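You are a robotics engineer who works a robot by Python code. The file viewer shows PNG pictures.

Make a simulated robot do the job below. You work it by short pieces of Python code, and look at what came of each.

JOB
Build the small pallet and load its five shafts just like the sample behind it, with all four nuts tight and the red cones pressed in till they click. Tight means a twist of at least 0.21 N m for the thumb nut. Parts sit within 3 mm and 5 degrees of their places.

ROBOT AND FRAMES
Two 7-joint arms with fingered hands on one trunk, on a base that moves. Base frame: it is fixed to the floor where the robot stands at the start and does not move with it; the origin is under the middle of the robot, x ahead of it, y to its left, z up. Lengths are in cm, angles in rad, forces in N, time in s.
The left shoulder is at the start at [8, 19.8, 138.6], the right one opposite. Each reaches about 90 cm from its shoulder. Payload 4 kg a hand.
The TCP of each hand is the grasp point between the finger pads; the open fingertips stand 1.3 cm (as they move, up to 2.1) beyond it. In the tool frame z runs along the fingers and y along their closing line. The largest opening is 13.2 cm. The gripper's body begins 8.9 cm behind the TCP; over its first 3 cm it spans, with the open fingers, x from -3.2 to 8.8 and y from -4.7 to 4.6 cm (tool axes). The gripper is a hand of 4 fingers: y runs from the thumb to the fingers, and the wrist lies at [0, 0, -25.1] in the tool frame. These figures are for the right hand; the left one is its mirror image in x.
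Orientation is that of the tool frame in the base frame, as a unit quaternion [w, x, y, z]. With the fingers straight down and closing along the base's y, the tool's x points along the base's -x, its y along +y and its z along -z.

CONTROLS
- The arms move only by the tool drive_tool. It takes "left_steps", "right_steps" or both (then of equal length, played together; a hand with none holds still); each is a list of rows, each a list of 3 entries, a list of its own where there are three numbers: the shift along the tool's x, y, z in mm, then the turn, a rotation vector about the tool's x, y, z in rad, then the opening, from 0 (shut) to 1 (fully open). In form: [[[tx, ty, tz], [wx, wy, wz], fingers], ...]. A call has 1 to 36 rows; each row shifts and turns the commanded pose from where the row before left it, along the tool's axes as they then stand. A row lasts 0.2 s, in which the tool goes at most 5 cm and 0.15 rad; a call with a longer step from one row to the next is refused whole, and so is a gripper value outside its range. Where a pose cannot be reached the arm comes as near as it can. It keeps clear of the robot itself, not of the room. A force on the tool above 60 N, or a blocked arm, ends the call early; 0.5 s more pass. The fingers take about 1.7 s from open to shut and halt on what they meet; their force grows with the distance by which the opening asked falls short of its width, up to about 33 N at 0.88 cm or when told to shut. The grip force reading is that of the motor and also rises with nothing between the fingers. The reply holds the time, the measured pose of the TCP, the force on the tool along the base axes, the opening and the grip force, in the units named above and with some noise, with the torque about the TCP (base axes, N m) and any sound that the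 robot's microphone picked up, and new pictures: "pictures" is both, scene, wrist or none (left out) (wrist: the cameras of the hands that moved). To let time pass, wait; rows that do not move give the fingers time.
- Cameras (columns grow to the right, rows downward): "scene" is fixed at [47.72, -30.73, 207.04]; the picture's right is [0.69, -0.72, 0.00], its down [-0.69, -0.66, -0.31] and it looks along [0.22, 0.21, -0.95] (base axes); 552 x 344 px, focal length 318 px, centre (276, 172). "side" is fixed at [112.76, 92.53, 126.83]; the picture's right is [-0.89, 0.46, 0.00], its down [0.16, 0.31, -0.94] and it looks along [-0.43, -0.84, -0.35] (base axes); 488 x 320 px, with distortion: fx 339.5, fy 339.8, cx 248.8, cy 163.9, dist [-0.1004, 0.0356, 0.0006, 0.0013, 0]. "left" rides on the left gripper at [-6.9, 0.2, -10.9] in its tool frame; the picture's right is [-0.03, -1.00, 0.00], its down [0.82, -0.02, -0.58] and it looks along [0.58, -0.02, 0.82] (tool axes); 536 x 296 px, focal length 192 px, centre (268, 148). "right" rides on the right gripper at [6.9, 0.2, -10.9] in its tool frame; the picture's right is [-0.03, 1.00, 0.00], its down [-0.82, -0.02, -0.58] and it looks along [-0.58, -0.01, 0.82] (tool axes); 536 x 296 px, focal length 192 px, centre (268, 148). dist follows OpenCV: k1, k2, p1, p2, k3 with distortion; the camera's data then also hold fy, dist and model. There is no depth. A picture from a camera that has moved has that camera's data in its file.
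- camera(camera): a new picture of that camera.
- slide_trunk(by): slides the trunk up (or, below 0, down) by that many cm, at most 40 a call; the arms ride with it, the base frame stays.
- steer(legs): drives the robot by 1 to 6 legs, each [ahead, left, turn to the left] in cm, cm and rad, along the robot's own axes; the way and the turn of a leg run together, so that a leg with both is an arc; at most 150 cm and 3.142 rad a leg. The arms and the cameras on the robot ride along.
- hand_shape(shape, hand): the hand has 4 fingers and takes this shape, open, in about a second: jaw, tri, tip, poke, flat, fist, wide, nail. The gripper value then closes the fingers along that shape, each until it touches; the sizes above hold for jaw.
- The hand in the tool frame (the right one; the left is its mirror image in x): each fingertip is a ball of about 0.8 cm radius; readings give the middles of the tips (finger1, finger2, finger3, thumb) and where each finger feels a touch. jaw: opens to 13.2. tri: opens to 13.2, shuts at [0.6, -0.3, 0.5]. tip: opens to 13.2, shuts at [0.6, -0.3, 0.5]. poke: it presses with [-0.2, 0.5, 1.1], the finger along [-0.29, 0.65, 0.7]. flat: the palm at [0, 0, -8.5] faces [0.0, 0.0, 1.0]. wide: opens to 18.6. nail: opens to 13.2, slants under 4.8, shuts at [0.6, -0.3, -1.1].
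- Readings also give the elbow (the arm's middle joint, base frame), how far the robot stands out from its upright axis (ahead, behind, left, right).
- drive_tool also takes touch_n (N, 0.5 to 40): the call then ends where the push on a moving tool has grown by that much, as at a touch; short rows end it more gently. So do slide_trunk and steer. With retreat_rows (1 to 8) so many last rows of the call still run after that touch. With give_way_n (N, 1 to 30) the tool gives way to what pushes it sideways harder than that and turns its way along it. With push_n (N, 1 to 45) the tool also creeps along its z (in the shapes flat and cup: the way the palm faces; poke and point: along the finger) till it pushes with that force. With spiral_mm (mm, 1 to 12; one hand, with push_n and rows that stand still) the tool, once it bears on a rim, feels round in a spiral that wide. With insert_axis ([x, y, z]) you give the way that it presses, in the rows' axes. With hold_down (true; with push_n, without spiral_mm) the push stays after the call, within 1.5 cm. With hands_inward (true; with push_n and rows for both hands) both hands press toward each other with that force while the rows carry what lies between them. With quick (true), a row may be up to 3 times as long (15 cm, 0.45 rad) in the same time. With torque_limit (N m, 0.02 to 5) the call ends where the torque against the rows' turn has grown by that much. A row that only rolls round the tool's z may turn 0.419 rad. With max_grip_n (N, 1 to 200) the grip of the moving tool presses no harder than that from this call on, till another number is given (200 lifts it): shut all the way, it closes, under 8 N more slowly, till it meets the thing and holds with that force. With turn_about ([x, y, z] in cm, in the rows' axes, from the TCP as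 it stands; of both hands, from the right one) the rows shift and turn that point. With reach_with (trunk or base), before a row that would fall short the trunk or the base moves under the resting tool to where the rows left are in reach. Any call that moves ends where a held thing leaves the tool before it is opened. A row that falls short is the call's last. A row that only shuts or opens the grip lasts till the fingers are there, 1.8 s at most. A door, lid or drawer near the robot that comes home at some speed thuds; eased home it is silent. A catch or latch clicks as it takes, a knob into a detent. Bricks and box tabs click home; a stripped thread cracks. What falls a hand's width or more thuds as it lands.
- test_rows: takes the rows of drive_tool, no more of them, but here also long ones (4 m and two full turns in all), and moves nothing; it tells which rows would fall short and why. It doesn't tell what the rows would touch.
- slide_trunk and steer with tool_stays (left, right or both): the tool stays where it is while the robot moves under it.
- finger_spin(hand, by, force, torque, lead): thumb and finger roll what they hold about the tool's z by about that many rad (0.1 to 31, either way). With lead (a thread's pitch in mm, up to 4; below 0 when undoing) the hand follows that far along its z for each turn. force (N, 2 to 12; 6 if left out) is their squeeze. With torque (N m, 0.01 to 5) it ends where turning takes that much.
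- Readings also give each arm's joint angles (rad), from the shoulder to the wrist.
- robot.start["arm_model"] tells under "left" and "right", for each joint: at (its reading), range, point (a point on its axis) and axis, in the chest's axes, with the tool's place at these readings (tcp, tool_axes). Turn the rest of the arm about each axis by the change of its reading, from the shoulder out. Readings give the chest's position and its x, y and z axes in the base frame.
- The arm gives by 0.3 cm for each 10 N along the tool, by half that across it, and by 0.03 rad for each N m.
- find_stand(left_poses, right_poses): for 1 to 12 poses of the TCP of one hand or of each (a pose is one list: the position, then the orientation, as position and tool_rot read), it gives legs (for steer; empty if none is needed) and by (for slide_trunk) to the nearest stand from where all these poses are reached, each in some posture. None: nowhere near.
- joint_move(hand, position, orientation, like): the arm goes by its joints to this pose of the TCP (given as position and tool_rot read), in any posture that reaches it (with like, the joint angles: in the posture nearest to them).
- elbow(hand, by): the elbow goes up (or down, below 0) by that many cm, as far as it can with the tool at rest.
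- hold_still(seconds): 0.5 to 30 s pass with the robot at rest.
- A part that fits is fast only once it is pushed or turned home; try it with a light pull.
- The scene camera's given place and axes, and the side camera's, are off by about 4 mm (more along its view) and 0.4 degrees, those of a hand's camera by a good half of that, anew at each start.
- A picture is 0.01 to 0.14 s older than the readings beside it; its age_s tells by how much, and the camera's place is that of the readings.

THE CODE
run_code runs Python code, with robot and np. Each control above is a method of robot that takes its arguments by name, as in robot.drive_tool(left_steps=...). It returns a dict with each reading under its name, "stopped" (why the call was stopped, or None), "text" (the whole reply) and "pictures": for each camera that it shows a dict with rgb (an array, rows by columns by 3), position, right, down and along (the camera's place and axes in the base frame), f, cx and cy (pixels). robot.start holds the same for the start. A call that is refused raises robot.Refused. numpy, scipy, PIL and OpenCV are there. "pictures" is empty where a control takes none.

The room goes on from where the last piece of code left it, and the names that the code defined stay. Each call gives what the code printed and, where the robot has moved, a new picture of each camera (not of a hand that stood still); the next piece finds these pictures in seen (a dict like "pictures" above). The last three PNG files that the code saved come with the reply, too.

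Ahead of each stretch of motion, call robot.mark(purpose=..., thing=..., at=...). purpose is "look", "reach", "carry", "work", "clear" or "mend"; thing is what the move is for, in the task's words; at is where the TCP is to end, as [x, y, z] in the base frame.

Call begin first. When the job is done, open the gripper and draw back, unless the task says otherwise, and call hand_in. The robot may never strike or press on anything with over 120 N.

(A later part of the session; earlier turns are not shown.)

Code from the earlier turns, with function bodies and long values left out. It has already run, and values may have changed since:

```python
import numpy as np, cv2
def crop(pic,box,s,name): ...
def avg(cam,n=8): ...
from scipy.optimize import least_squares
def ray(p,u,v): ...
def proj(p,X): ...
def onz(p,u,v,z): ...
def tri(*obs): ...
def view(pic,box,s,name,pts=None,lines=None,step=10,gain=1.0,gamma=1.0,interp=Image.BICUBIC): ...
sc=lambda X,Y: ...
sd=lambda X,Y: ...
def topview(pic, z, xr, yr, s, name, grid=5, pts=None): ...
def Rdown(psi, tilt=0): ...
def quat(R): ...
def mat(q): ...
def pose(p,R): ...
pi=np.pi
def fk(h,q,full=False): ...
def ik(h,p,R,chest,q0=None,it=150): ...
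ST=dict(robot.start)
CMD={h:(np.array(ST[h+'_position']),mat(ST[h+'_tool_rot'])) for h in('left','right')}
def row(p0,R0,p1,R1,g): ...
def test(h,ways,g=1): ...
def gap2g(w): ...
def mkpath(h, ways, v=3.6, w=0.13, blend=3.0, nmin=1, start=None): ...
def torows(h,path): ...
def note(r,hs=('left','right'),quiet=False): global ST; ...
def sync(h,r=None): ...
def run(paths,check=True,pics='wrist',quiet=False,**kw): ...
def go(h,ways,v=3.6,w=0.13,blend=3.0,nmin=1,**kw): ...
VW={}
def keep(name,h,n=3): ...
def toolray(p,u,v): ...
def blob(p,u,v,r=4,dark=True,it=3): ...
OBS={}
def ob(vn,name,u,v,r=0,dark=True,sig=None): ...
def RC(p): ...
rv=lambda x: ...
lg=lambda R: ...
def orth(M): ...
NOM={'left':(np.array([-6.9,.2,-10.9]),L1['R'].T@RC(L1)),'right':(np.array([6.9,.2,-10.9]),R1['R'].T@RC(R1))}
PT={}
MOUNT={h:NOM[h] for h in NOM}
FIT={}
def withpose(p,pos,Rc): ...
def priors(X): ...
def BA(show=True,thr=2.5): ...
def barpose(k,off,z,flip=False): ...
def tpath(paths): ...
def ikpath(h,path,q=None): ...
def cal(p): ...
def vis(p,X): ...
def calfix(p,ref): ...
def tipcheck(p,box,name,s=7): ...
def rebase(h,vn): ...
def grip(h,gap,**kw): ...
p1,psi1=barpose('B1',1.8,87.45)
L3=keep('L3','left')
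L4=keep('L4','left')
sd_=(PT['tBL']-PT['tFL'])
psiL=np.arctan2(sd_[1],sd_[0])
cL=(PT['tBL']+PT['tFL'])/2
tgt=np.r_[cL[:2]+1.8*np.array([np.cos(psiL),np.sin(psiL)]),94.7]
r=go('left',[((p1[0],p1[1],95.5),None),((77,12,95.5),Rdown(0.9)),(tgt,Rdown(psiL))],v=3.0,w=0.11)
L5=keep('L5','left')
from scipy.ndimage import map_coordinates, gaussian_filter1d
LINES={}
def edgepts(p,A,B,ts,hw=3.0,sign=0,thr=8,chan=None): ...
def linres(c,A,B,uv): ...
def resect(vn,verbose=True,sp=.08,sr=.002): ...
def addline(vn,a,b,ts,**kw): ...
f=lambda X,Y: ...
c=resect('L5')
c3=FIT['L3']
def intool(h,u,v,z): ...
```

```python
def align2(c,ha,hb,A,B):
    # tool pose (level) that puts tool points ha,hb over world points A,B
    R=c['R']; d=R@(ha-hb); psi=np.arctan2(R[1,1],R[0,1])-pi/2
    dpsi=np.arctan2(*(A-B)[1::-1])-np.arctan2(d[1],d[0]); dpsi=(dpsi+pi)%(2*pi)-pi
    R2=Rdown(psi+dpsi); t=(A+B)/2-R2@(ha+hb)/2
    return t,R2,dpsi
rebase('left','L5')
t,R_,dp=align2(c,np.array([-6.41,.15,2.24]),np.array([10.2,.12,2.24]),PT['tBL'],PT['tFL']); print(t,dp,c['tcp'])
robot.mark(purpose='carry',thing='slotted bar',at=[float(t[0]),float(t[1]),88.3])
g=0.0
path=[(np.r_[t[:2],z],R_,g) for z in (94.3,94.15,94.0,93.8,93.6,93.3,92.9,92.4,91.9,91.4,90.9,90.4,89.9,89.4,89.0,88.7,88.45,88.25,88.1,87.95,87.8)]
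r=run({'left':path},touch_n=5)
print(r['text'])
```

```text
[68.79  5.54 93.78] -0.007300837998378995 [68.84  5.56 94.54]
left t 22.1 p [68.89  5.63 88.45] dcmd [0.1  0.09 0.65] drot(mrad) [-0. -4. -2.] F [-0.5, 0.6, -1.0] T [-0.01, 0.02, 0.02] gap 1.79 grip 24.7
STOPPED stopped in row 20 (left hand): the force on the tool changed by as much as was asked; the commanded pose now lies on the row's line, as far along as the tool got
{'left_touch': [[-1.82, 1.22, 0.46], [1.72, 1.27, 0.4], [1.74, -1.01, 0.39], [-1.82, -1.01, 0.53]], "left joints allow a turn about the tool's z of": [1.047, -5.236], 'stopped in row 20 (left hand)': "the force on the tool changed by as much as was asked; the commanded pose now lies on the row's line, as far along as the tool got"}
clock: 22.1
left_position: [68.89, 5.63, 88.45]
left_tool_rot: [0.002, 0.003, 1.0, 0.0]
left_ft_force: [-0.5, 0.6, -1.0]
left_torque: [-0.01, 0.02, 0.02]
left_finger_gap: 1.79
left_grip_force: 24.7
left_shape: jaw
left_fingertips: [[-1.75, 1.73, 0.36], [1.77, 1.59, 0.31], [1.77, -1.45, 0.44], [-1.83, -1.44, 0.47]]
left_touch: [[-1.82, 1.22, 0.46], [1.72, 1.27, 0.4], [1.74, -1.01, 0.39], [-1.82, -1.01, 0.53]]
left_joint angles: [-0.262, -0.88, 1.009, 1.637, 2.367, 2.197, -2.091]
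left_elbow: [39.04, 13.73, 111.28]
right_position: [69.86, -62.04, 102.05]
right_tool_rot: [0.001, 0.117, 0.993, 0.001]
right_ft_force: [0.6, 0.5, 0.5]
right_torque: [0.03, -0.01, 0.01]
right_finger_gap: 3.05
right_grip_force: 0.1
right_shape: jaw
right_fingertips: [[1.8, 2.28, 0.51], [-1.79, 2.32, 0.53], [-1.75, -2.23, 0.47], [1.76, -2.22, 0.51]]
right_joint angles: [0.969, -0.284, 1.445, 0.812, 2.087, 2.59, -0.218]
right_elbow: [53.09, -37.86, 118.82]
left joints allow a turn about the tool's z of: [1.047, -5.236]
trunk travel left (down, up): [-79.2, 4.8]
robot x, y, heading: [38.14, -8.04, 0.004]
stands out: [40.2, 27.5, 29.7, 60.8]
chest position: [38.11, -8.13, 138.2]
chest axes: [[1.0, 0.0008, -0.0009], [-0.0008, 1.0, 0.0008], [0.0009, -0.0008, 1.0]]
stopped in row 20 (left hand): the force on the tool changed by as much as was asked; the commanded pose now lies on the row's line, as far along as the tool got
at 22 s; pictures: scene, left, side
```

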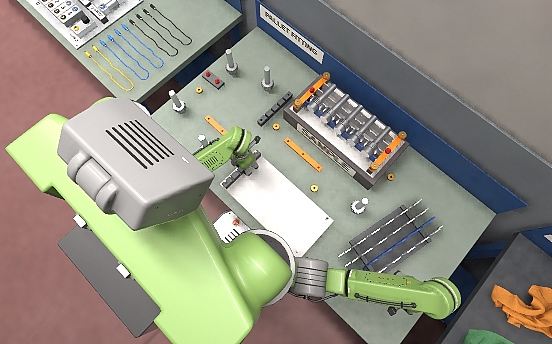

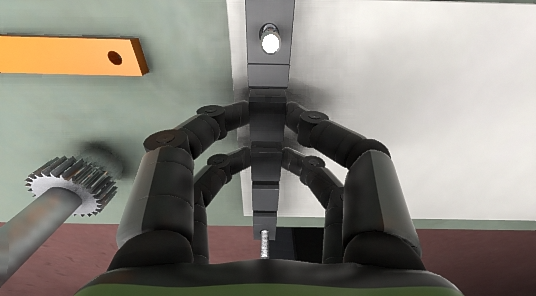

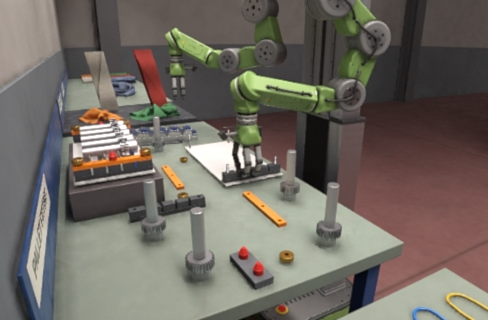

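```python
p=CMD['left'][0].copy(); CMD['left']=(np.r_[t[:2],88.4],R_)
robot.mark(purpose='clear',thing='slotted bar',at=[68.8,5.6,94])
r=grip('left',3.6)
p2,psi2=barpose('b2',1.8,94.0,flip=True); print(p2,psi2)
robot.mark(purpose='reach',thing='second slotted bar',at=[float(p2[0]),float(p2[1]),87.45])
r=go('left',[((t[0],t[1],95),None),((86,15,95),Rdown(psi2)),(p2+[0,.1,0],Rdown(psi2))])
L6=keep('L6','left')
view(cal(L6),(0,0,536,296),2.7,'a.png',step=20,pts=[PT[k] for k in PT if vis(L6,PT[k])])
```

```text
left t 23.2 p [68.89  5.62 88.42] dcmd [0.1  0.08 0.02] drot(mrad) [-0. -4. -2.] F [0.0, 0.2, -0.5] T [0.03, -0.03, 0.02] gap 3.63 grip 0.1
{'left_mean force': [-0.35, 0.21, 0.14], 'right_mean force': [0.14, 0.13, -0.18], "left joints allow a turn about the tool's z of": [1.047, -5.236]}
[97.7 15.  94. ] -0.003336504880279986
left t 26.3 p [97.65 14.95 94.18] dcmd [-0.05 -0.15  0.18] drot(mrad) [ 0.  0. -1.] F [-0.2, 0.6, 0.7] T [0.03, 0.0, 0.04] gap 3.62 grip 0.1
{"left joints allow a turn about the tool's z of": [0.698, -5.585]}
L6 cam in tool [ -7.01   0.36 -10.97] [[-0.0243, -0.9997, -0.0022], [0.8159, -0.0186, -0.5778], [0.5776, -0.0158, 0.8162]]
at 26 s; pictures: scene, left, side, a.png
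```

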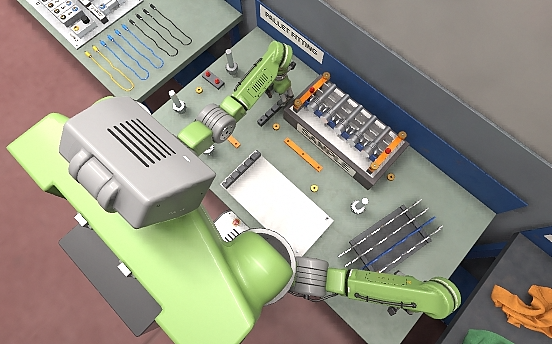

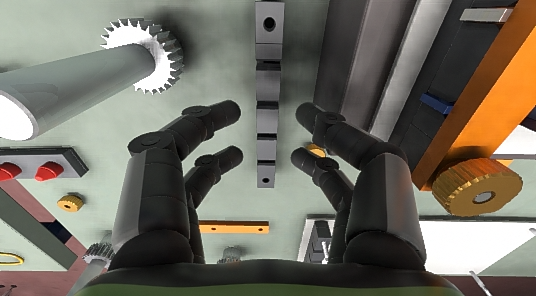

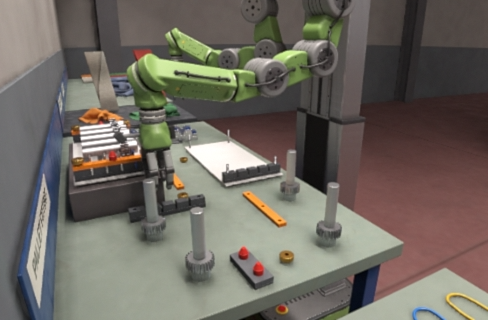

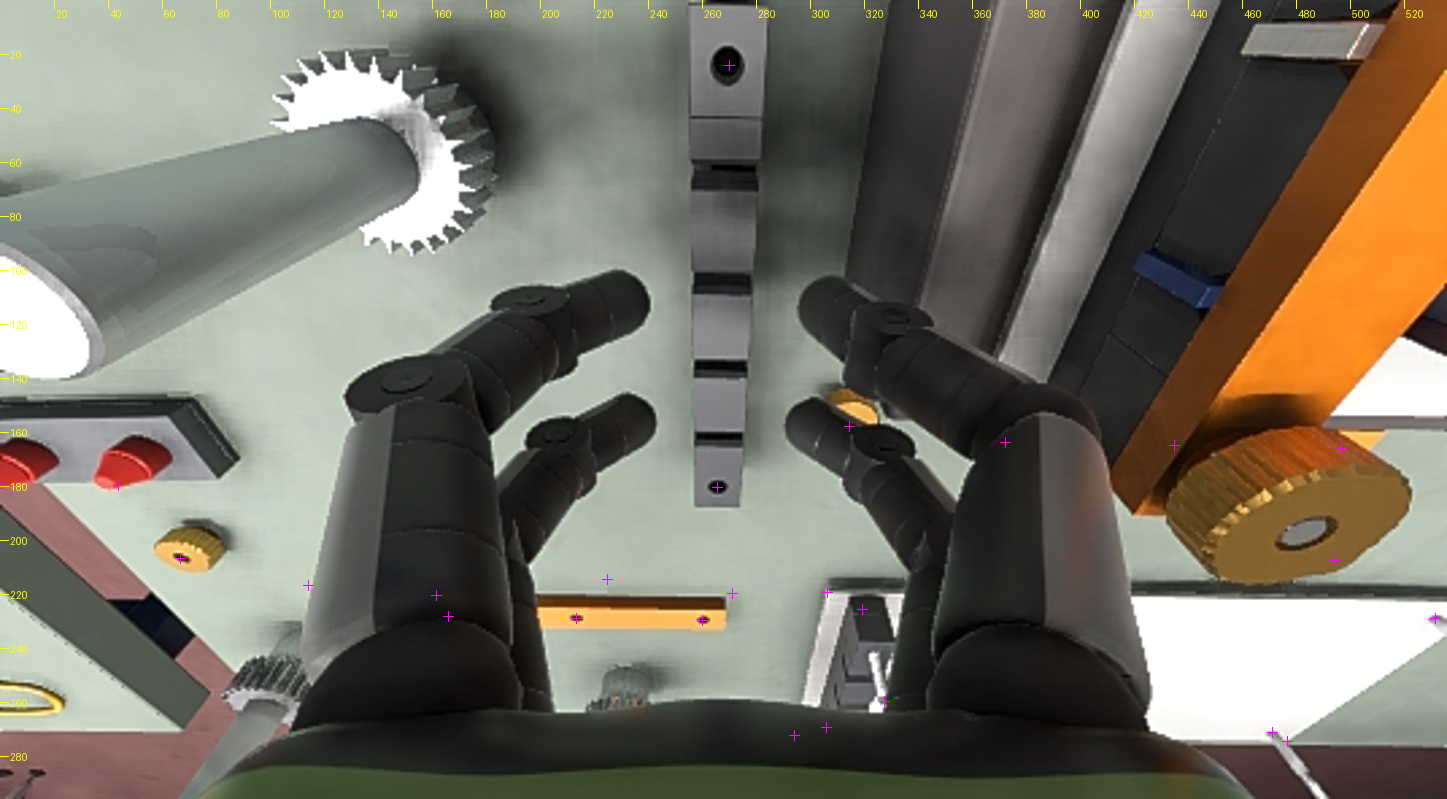

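```python
f=lambda X,Y:(X/2.7,Y/2.7)
ob('L6','b2b',*f(727,65),r=8.5);ob('L6','b2a',*f(717,487),r=4.5);ob('L6','n1',*f(181,558),r=3.5);ob('L6','o1m',*f(577,618),r=3);ob('L6','o1b',*f(703,620),r=3);ob('L6','uFR',*f(1274,735),sig=.8)
c=resect('L6')
print('pedestal edge',onz(c,*f(985,20),92.6),onz(c,*f(920,320),92.6),'foot',onz(c,*f(888,20),85.22),onz(c,*f(848,270),85.22))
print('bar',onz(c,*OBS[('L6','b2b')][:2],87.83),onz(c,*OBS[('L6','b2a')][:2],87.83))
print('knuckle',[ (lambda o,Rm,u,v:(lambda d:o+d*(-2.8-o[0])/d[0])(Rm@np.array([(u-268)/192.4,(v-148)/192.4,1])))(*MOUNT['left'],*uv) for uv in(f(345,398),f(1100,430),f(1150,690))])
```

```text
L6 tcp [97.68 14.93 94.2 ] fit-read [ 0.03 -0.02  0.02] [ 0.5  0.6 -1.2] fit-cmd [-0.02 -0.17  0.2 ] [ 0.5  0.6 -1.8]
  res [('b2b', [0.3, -0.0]), ('b2a', [-0.1, 0.0]), ('n1', [0.0, 0.2]), ('o1m', [-0.1, -0.0]), ('o1b', [-0.2, -0.0]), ('uFR', [-0.5, -1.1])] []
pedestal edge [105.28  10.01  92.6 ] [98.78  9.72 92.6 ] foot [105.38  10.03  85.22] [97.28  9.98 85.22]
bar [104.19  15.    87.83] [87.63 15.03 87.83]
knuckle [array([-2.8 ,  5.64, -4.83]), array([-2.8, -5.3, -5.2]), array([-2.8 , -3.57, -8.83])]
at 26 s; pictures: none, as the robot has not moved
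```

```python
def onx(h,u,v,x):
    o,Rm=MOUNT[h]; d=Rm@np.array([(u-268)/192.4,(v-148)/192.4,1]); return o+d*(x-o[0])/d[0]
for a in(.8,1.0,1.2,1.4):
    print(a,onx('left',*f(529,297),-1.8-a),onx('left',*f(551,433),1.8-a),onx('left',*f(897,316),-1.8-a),onx('left',*f(887,439),1.8-a),'| kn',onx('left',*f(405,380),-1.8-a),onx('left',*f(345,398),-1.8-a),onx('left',*f(1100,430),-1.8-a))
view(L6,(110,90,250,220),9,'a.png',gamma=.5);view(L6,(290,90,430,220),9,'b.png',gamma=.5)
D,_=avg('side',1); view(D,(110,40,220,230),6,'c.png',gamma=.8)
```

```text
0.8 [-2.6   4.24 -0.76] [ 1.    4.33 -0.91] [-2.6  -3.49 -1.24] [ 1.   -4.14 -0.87] | kn [-2.6   5.23 -4.02] [-2.6   5.88 -4.55] [-2.6  -5.54 -4.94]
1.0 [-2.8   4.07 -1.2 ] [ 0.8   4.23 -1.15] [-2.8  -3.34 -1.66] [ 0.8  -4.03 -1.11] | kn [-2.8   5.02 -4.32] [-2.8   5.64 -4.83] [-2.8 -5.3 -5.2]
1.2 [-3.    3.9  -1.63] [ 0.6   4.13 -1.4 ] [-3.   -3.18 -2.07] [ 0.6  -3.93 -1.35] | kn [-3.    4.81 -4.62] [-3.   5.4 -5.1] [-3.   -5.05 -5.46]
1.4 [-3.2   3.73 -2.07] [ 0.4   4.03 -1.64] [-3.2  -3.02 -2.49] [ 0.4  -3.82 -1.6 ] | kn [-3.2   4.59 -4.91] [-3.2   5.16 -5.38] [-3.2  -4.81 -5.72]
at 26 s; pictures: a.png, b.png, c.png
```

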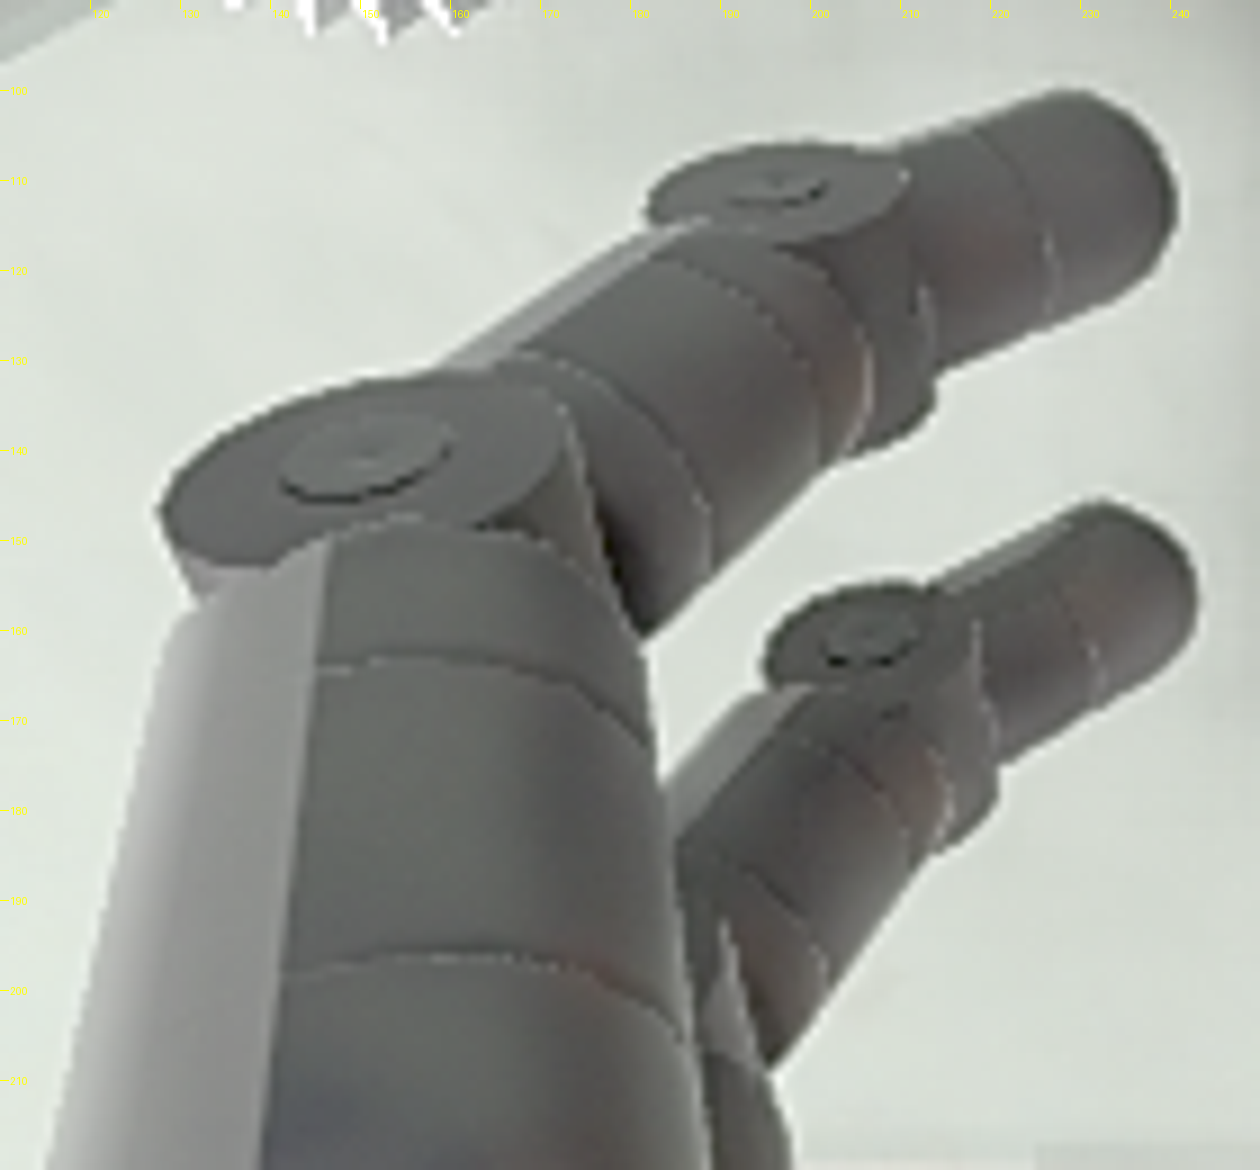

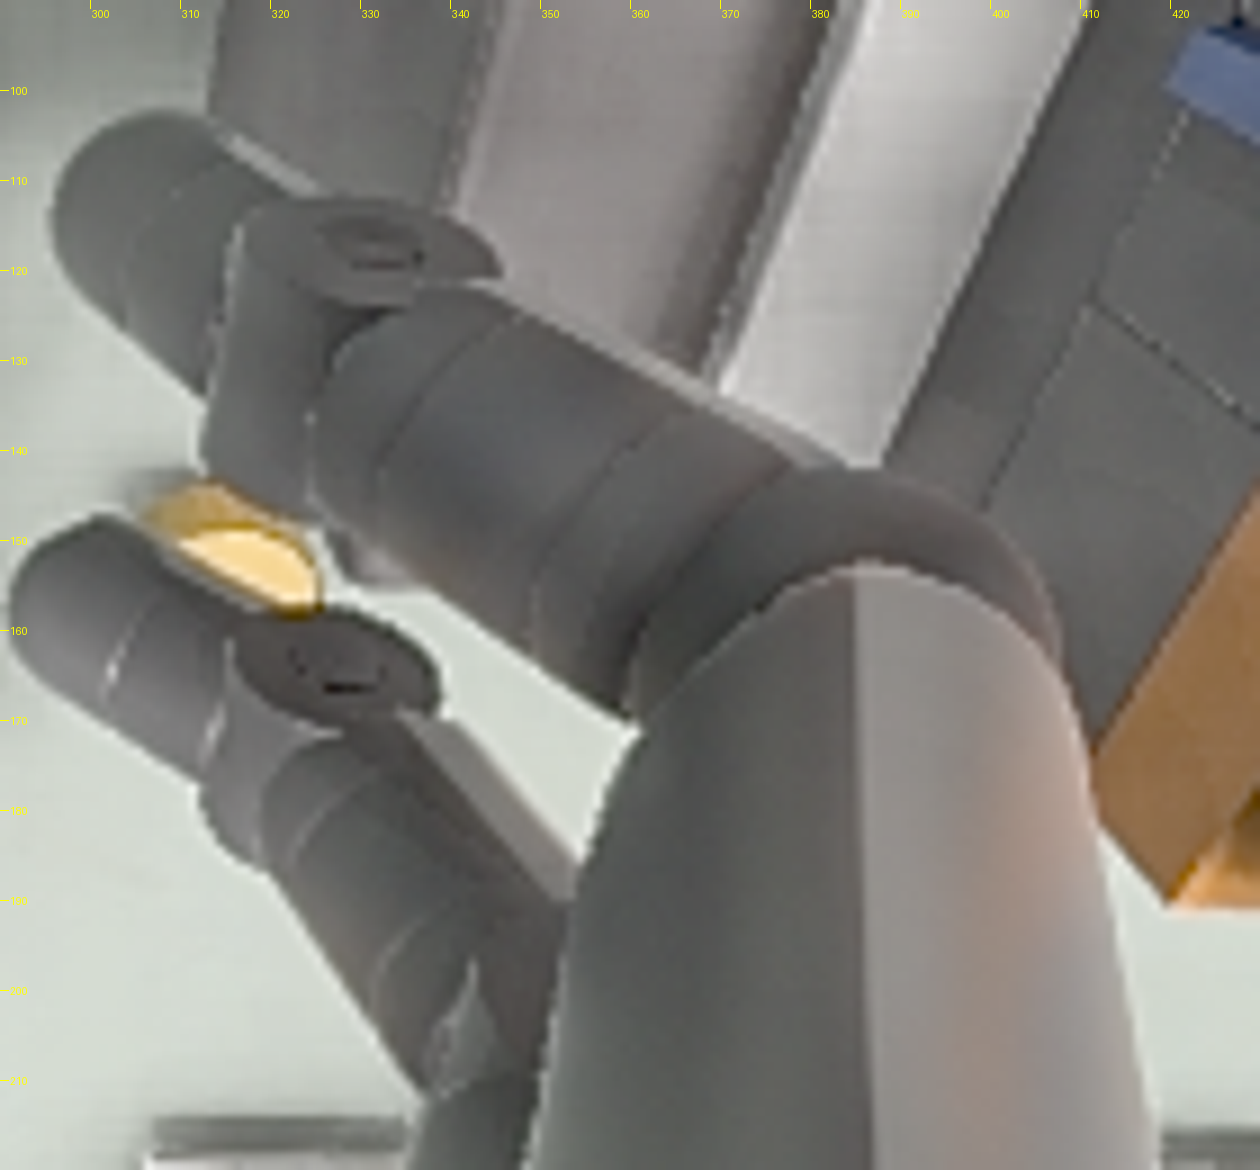

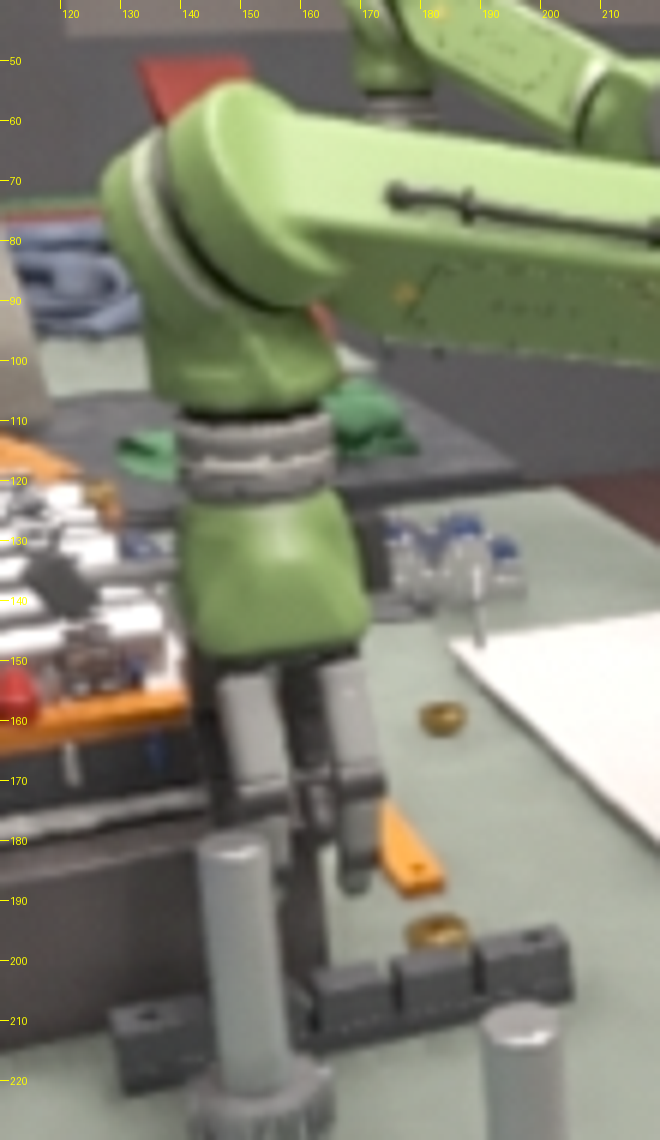

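```python
rebase('left','L6')
PT['b2a'][:]=[87.62,15.03,87.83];PT['b2b'][:]=[104.19,15.0,87.83]
p2,psi2=barpose('b2',-4.4,87.4,flip=True)
robot.mark(purpose='reach',thing='second slotted bar',at=p2.tolist())
r=go('left',[(p2+[0,0,4],Rdown(psi2)),(p2,Rdown(psi2))],v=2.5,blend=2)
L7=keep('L7','left')
view(cal(L7),(0,0,536,296),2.7,'a.png',step=20,pts=[PT[k] for k in PT if vis(L7,PT[k])])
```

```text
left t 28.0 p [91.39 15.16 87.4 ] dcmd [-0.12  0.14  0.  ] drot(mrad) [-0. -6. -4.] F [0.0, 0.1, 0.3] T [0.0, -0.05, 0.01] gap 3.62 grip 0.0
{"left joints allow a turn about the tool's z of": [0.698, -5.411]}
L7 cam in tool [ -7.21   0.28 -10.84] [[-0.0256, -0.9997, -0.0002], [0.814, -0.0208, -0.5805], [0.5803, -0.015, 0.8143]]
at 28 s; pictures: scene, left, side, a.png
```

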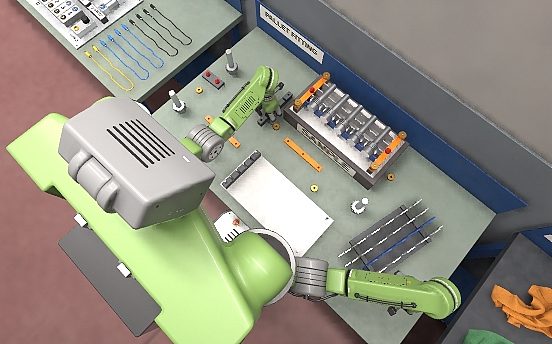

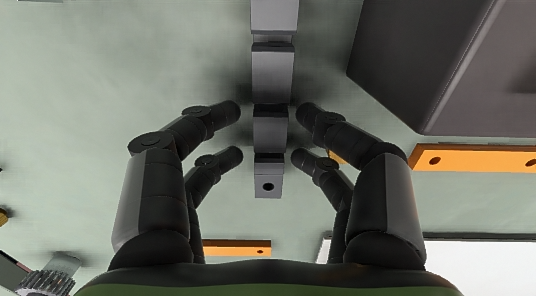

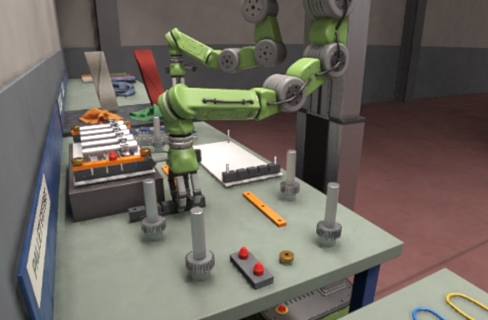

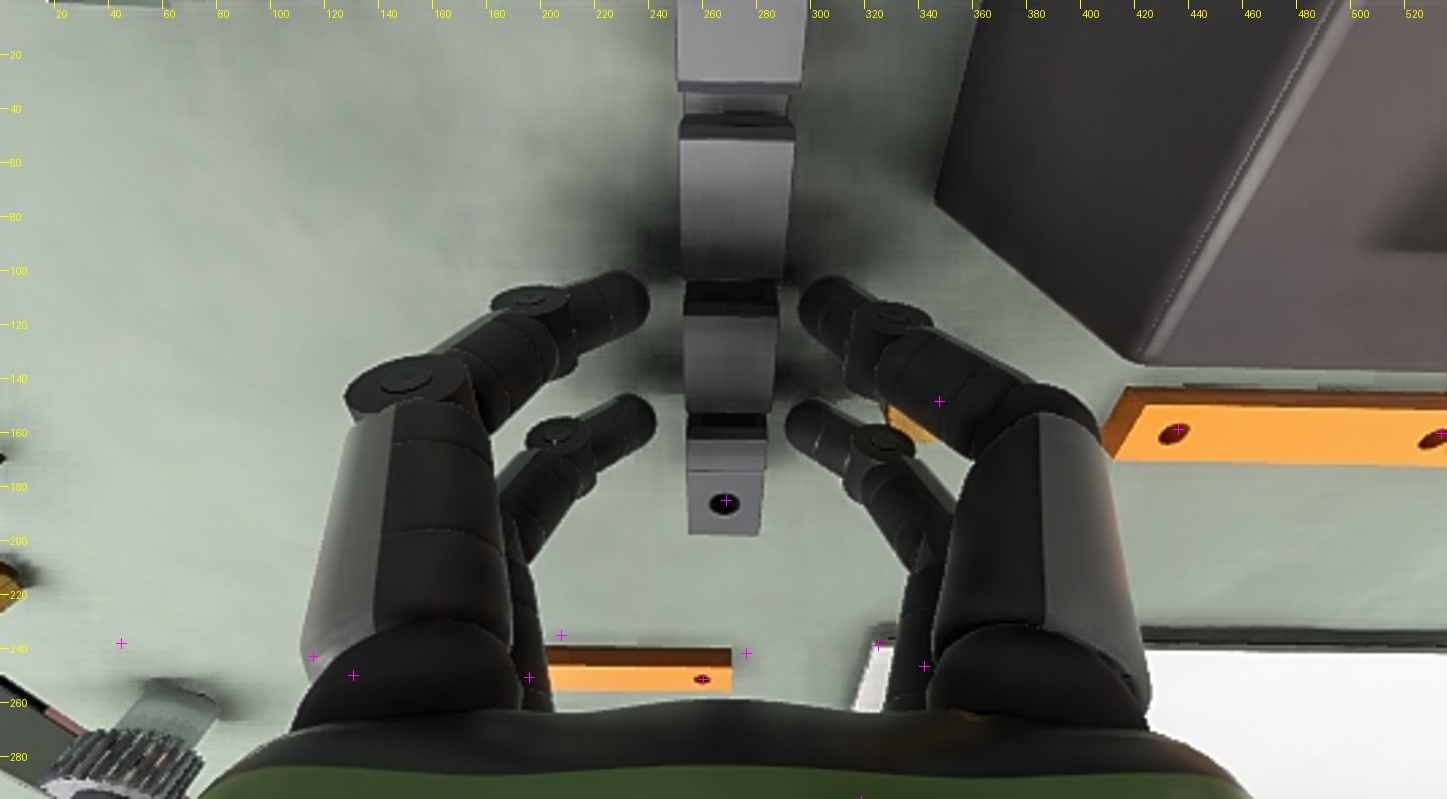

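```python
ob('L7','b2a',*f(724,504),r=7.5);ob('L7','o2a',*f(1174,434),r=8);ob('L7','o2m',*f(1432,438),sig=.8);ob('L7','o1b',*f(702,679),r=4.5)
c=resect('L7'); print('far hole in tool',c['R'].T@(PT['b2a']-c['tcp']))
r=grip('left',0,max_grip_n=32)
L8=keep('L8','left'); print(ST['left_fingertips'])
sd_=(PT['tBR']-PT['tFR']); psiR=np.arctan2(sd_[1],sd_[0]); cR=(PT['tBR']+PT['tFR'])/2
tgt=np.r_[cR[:2]-4.45*np.array([np.cos(psiR),np.sin(psiR)]),94.8]
pl=mkpath('left',[((p2[0],p2[1],95.6),None),((77,13,95.6),None),(tgt+[3,8,0.8],Rdown(psiR)),(tgt,Rdown(psiR))],v=3.2)
print(tpath({'left':pl}))
```

```text
L7 tcp [91.56 15.13 87.4 ] fit-read [ 0.17 -0.03  0.  ] [-0.   3.4  1.5] fit-cmd [0.06 0.11 0.  ] [-0.  -2.6 -2.7]
  res [('b2a', [0.1, 0.0]), ('o2a', [-0.1, -0.1]), ('o2m', [1.2, 0.2]), ('o1b', [-0.1, 0.0])] []
far hole in tool [ 3.94 -0.12 -0.44]
left t 30.0 p [91.43 15.16 87.41] dcmd [-0.08  0.14  0.01] drot(mrad) [-0. -2. -4.] F [0.0, -0.7, 0.4] T [0.01, 0.07, -0.01] gap 1.86 grip 31.9
{'left_mean force': [0.18, -0.18, 0.27], 'left_touch': [[-1.87, 1.0, 0.42], [1.85, 1.04, 0.43], [1.82, -1.13, 0.39], [-1.85, -1.08, 0.4]], 'right_mean force': [-0.05, -0.14, 0.19], "left joints allow a turn about the tool's z of": [0.698, -5.411]}
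L8 cam in tool [ -7.18   0.28 -10.87] [[-0.0244, -0.9997, -0.0002], [0.8158, -0.0198, -0.5779], [0.5778, -0.0143, 0.8161]]
[[-1.82, 1.47, 0.52], [1.74, 1.5, 0.38], [1.73, -1.64, 0.42], [-1.79, -1.62, 0.44]]
every row is in reach
at 30 s; pictures: scene, left, side
```

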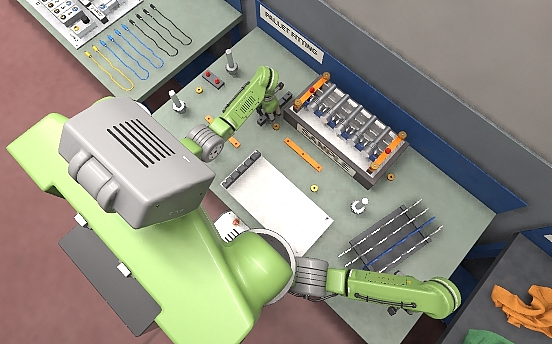

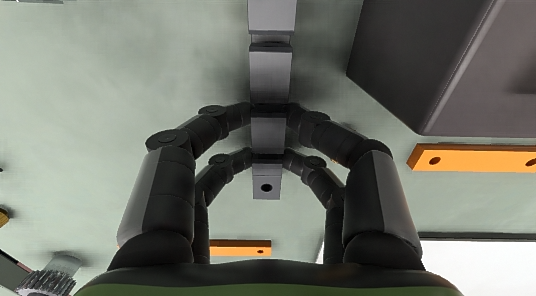

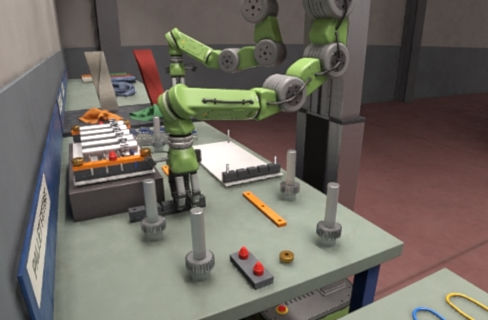

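```python
robot.mark(purpose='carry',thing='second slotted bar',at=[float(tgt[0]),float(tgt[1]),88.3])
r=go('left',[((p2[0],p2[1],95.6),None),((78,13,95.6),None),(tgt+[6.5,6,0.4],Rdown(psiR))],v=3.2)
L9=keep('L9','left'); print(ST['left_fingertips'])
view(cal(L9),(0,0,536,296),2.7,'a.png',step=20,pts=[PT[k] for k in PT if vis(L9,PT[k])])
view(L8,(225,0,315,210),6,'b.png',gamma=.7);view(L9,(225,0,315,210),6,'c.png',gamma=.7)
```

```text
left t 34.8 p [ 68.93 -25.28  95.27] dcmd [0.05 0.14 0.07] drot(mrad) [ 0.  2. -2.] F [-0.4, 0.2, -2.8] T [0.0, 0.11, 0.0] gap 1.87 grip 32.1
{'left_touch': [[-1.86, 1.12, 0.35], [1.82, 1.08, 0.37], [1.79, -1.11, 0.42], [-1.83, -1.11, 0.42]], "left joints allow a turn about the tool's z of": [1.745, -4.712]}
L9 cam in tool [ -6.86   0.11 -10.86] [[-0.026, -0.9997, 0.0022], [0.8167, -0.0225, -0.5766], [0.5765, -0.0132, 0.8171]]
[[-1.82, 1.47, 0.52], [1.74, 1.5, 0.38], [1.73, -1.64, 0.42], [-1.82, -1.52, 0.42]]
at 35 s; pictures: scene, left, side, a.png, b.png, c.png
```

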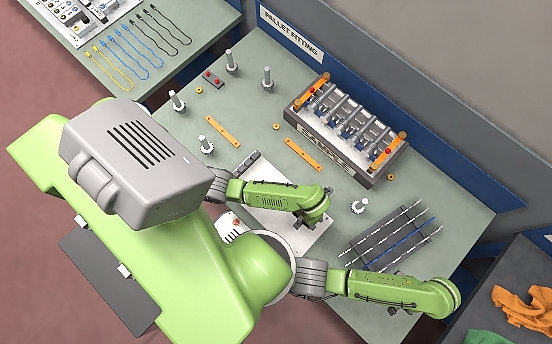

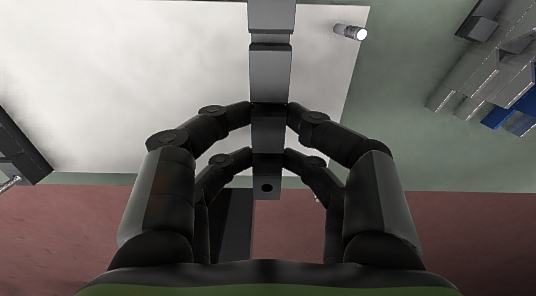

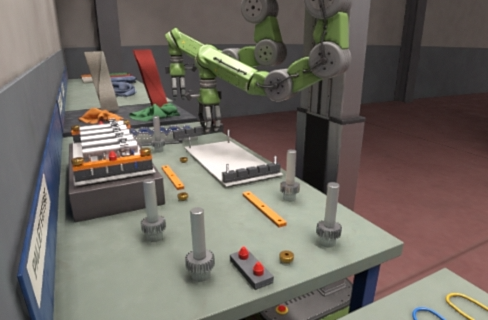

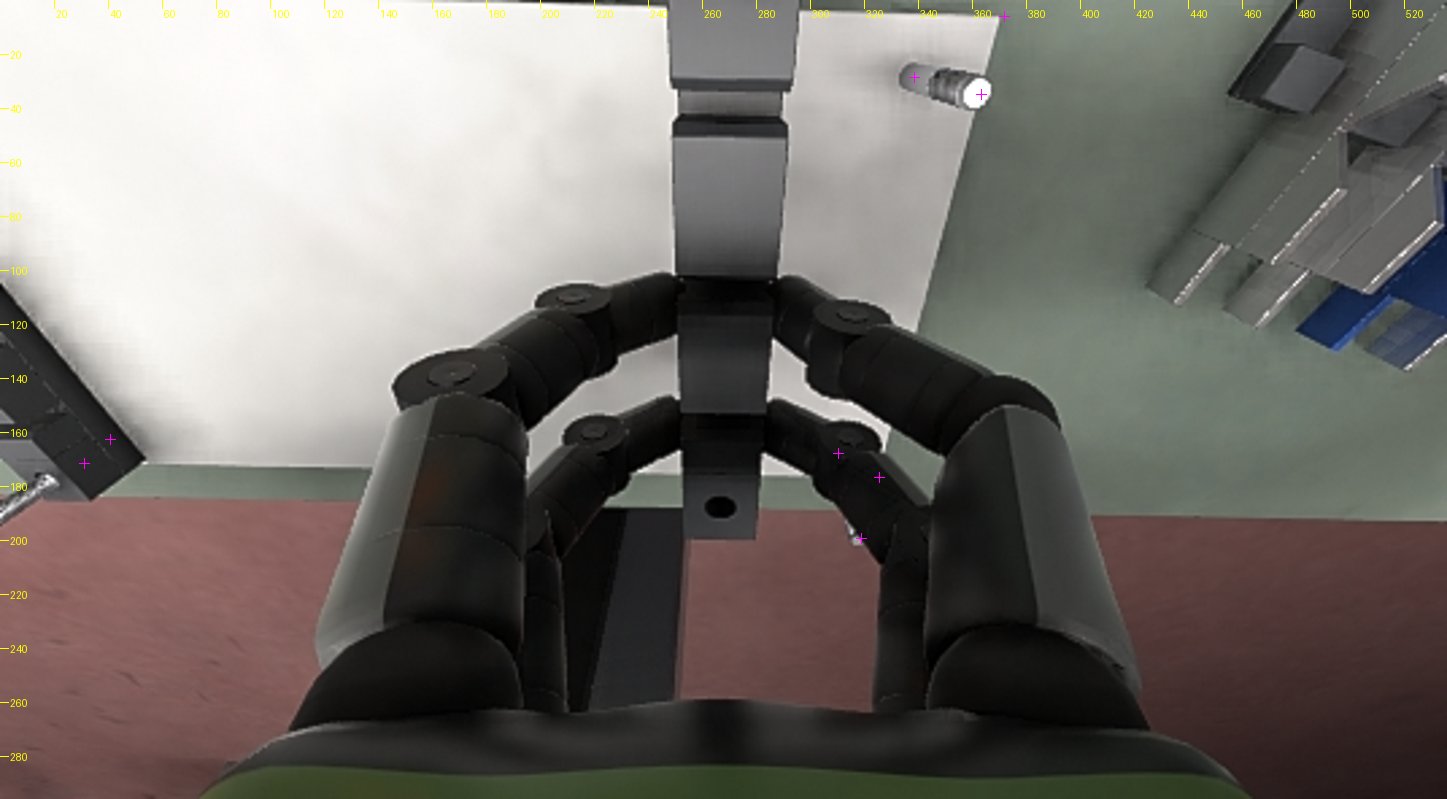

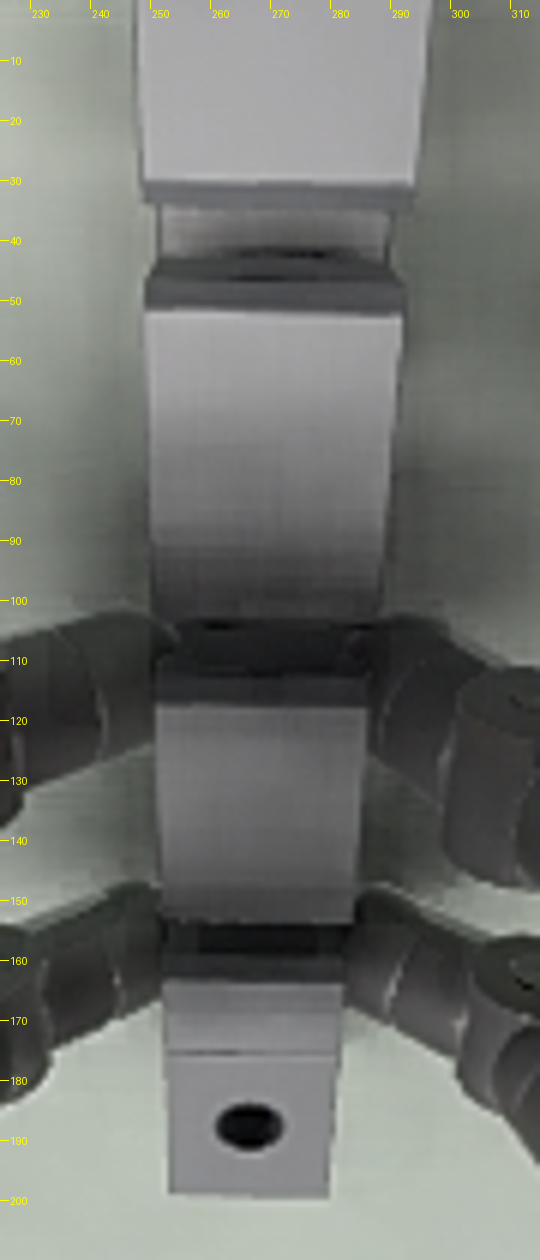

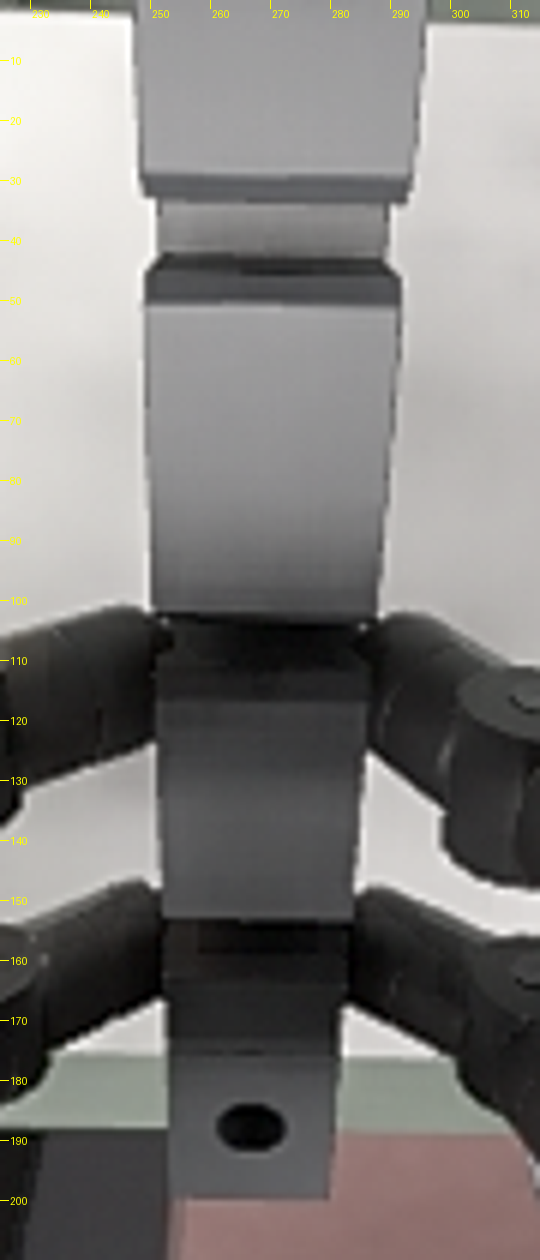

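```python
def toolcam(p): return withpose(p,*MOUNT[p['hand']])
def fitbar(p,h0,x_e,crossx,w=2.3,ztop=-.44,free=True,holeuv=None):
    c=toolcam(p); E=[]
    for sgn in(1,-1):
        A=np.array([-7.2,h0[1]+sgn*w/2,ztop]);B=np.array([5.,h0[1]+sgn*w/2,ztop])
        E.append(edgepts(c,A,B,(np.array(x_e)+7.2)/12.2,hw=2,thr=5))
    return c,E
xe=[-7.0,-6.7,-5,-4.5,-4,-3.5,-3.1,3.3,3.8,4.3,4.8]
for p in(L8,L9):
    c,E=fitbar(p,(3.95,0),xe,None)
    P3=[np.array([intool('left',u,v,-.44) for u,v in e]) for e in E]
    print([np.round(q[:,:2],2).tolist() for q in P3])
    k=[np.polyfit(q[:,0],q[:,1],1) for q in P3]; km=(k[0]+k[1])/2; print(k,'width',k[0][1]-k[1][1],'axis y at 4,-12.6',np.polyval(km,4),np.polyval(km,-12.6))
    print('hole',intool('left',*blob(p,266.8,187.9,r=7.5),-.44))
    for x in(-6.62,-5.78,-2.2,5.4):
        e=edgepts(c,np.array([x,-.8,-.44]),np.array([x,.8,-.44]),[.2,.5,.8],hw=2.5,thr=2); print(x,np.round([intool('left',u,v,-.44)[0] for u,v in e],2),end=' ')
    print()
view(L9,(325,0,385,50),18,'a.png')
ob('L9','tBR',*blob(L9,361.7,34.3,r=6.5,dark=False),sig=.4);ob('L9','uBR',338.3,28.6,sig=.6);ob('L9','pBR',370.3,6.2,sig=.4)
addline('L9','pBL','pBR',np.r_[np.linspace(.55,.75,4),.88,.92,.96]); addline('L9','pFL','pFR',[.15,.2,.25,.3,.7,.73,.87,.9]); addline('L9','pBR','pFR',np.linspace(.15,.5,6))
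c=resect('L9')
```

```text
[[[-7.0, 1.1], [-6.7, 1.09], [-5.0, 1.1], [-4.5, 1.11], [-4.0, 1.12], [-3.5, 1.15], [-3.1, 1.14], [3.3, 1.13], [3.8, 1.12], [4.3, 1.12], [4.8, 1.13]], [[-3.11, -1.07], [3.29, -1.07], [3.79, -1.09], [4.29, -1.09], [4.79, -1.08]]]
[array([0.  , 1.12]), array([-0.  , -1.07])] width 2.1960014560795016 axis y at 4,-12.6 0.023642969574117524 0.027194005730589582
hole [ 4.06  0.03 -0.44]
-6.62 [-6.6  -6.61 -6.59] -5.78 [-5.67 -5.68 -5.67] -2.2 [-2.06 -2.05 -2.05] 5.4 [5.49 5.49 5.44] 
[[[-7.0, 1.14], [-6.7, 1.15], [-5.0, 1.15], [-4.5, 1.16], [-4.0, 1.13], [-3.5, 1.14], [-3.1, 1.14], [3.3, 1.1], [3.8, 1.11], [4.8, 1.12]], [[-3.51, -1.05], [3.29, -1.08], [3.79, -1.09], [4.3, -1.12], [4.8, -1.11]]]
[array([-0.  ,  1.13]), array([-0.01, -1.07])] width 2.1973483606908433 axis y at 4,-12.6 0.00565791798805252 0.09526874909361788
hole [ 4.06  0.01 -0.44]
-6.62 [-6.66 -6.65 -6.64] -5.78 [-5.74 -5.73 -5.72] -2.2 [-2.13 -2.11 -2.11] 5.4 [5.51 5.51 5.53] 
L9 tcp [ 68.94 -25.37  95.34] fit-read [ 0.01 -0.09  0.07] [-0.1  0.1 -0.5] fit-cmd [0.05 0.05 0.14] [-0.1  2.1 -2.7]
  res [('tBR', [-0.1, 0.2]), ('uBR', [-0.8, -0.1]), ('pBR', [0.5, -0.2])] [('pBLpBR', [0.5, 0.0, 0.0, -0.3]), ('pFLpFR', [0.0, 0.4, 0.3, 0.1, -2.0, 0.5, 0.1, -1.9]), ('pBRpFR', [0.0, 0.1, 0.1, 0.0, 0.1, 0.0])]
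at 35 s; pictures: a.png
```

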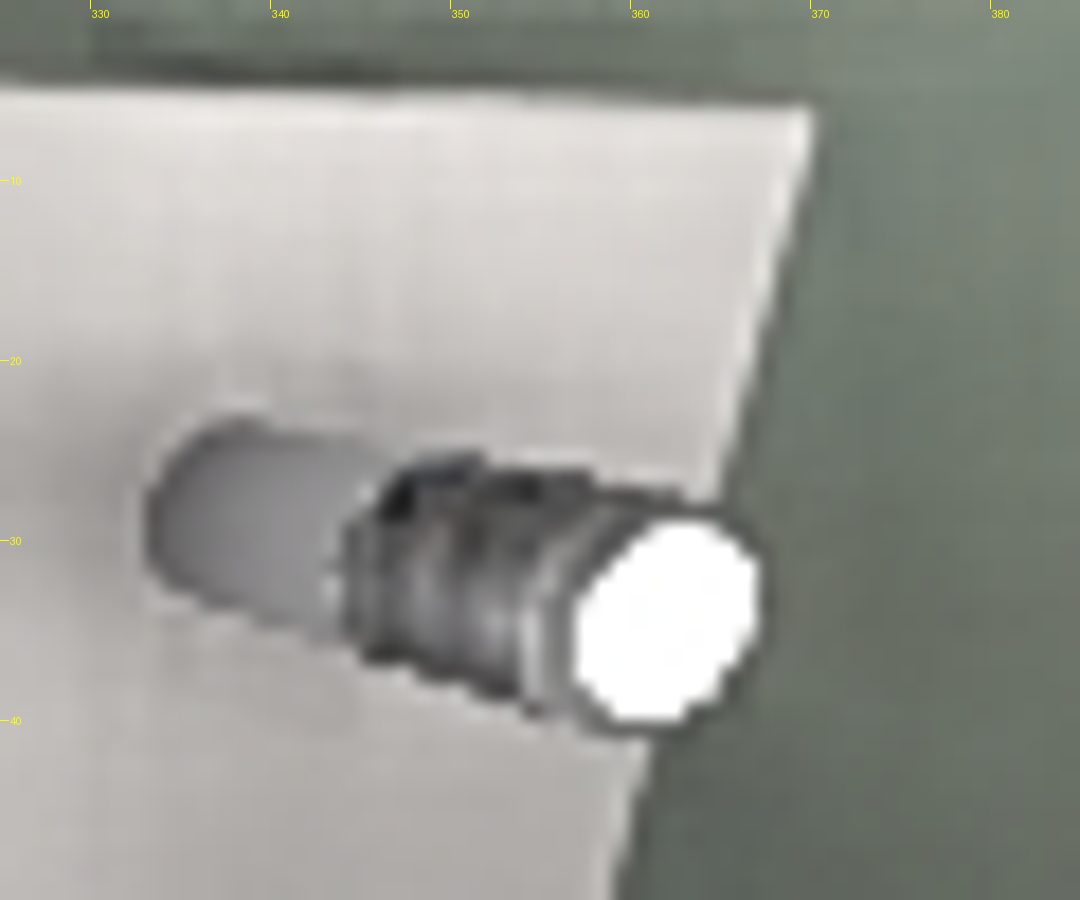

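```python
LINES['L9']=[(a,b,uv[np.abs(linres(c,PT[a],PT[b],uv))<1]) for a,b,uv in LINES['L9']]
c=resect('L9',False); rebase('left','L9')
ha,hb=np.array([-12.67,.07,2.16]),np.array([3.91,.01,2.16])
t,R_,dp=align2(c,ha,hb,PT['tBR'],PT['tFR']); print(t,dp)
r=go('left',[(t+[0,0,.7],R_)],v=2.5,blend=2)
L10=keep('L10','left')
addline('L10','pFL','pFR',[.3,.35,.4,.45,.5,.8,.83]); addline('L10','pBR','pFR',np.linspace(.42,.66,6),hw=2)
view(cal(L10),(0,0,536,296),2.7,'a.png',step=20,pts=[PT[k] for k in PT if vis(L10,PT[k])]+[uv for l in LINES['L10'] for uv in l[2]])
c=resect('L10')
print('studs in tool',c['R'].T@(PT['tBR']-c['tcp']),c['R'].T@(PT['tFR']-c['tcp']))
```

```text
[ 62.45 -31.45  93.7 ] -0.0013080911120213479
left t 36.3 p [ 62.35 -31.22  94.61] dcmd [-0.1   0.23  0.21] drot(mrad) [-0. -6.  3.] F [0.4, -0.2, -2.8] T [0.0, 0.12, 0.03] gap 1.87 grip 31.9
{'left_touch': [[-1.76, 1.11, 0.41], [1.8, 1.13, 0.46], [1.78, -1.1, 0.4], [-1.8, -1.08, 0.32]], "left joints allow a turn about the tool's z of": [1.92, -4.538]}
L10 cam in tool [ -6.89   0.23 -10.65] [[-0.0246, -0.9998, -0.0022], [0.8161, -0.0188, -0.5775], [0.5774, -0.0158, 0.8164]]
L10 tcp [ 62.4  -31.32  94.49] fit-read [ 0.05 -0.1  -0.12] [-2.   0.6 -0.9] fit-cmd [-0.06  0.13  0.09] [-2.  -5.4  2.6]
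  res [] [('pFLpFR', [-0.0, 0.4, 0.1, 0.1, 0.4, -0.6, 0.0]), ('pBRpFR', [0.3, 0.2, 0.1, 0.0, -0.1, -0.0])]
studs in tool [-12.71  -0.08   3.02] [ 3.87 -0.1   2.93]
at 36 s; pictures: scene, left, side, a.png
```

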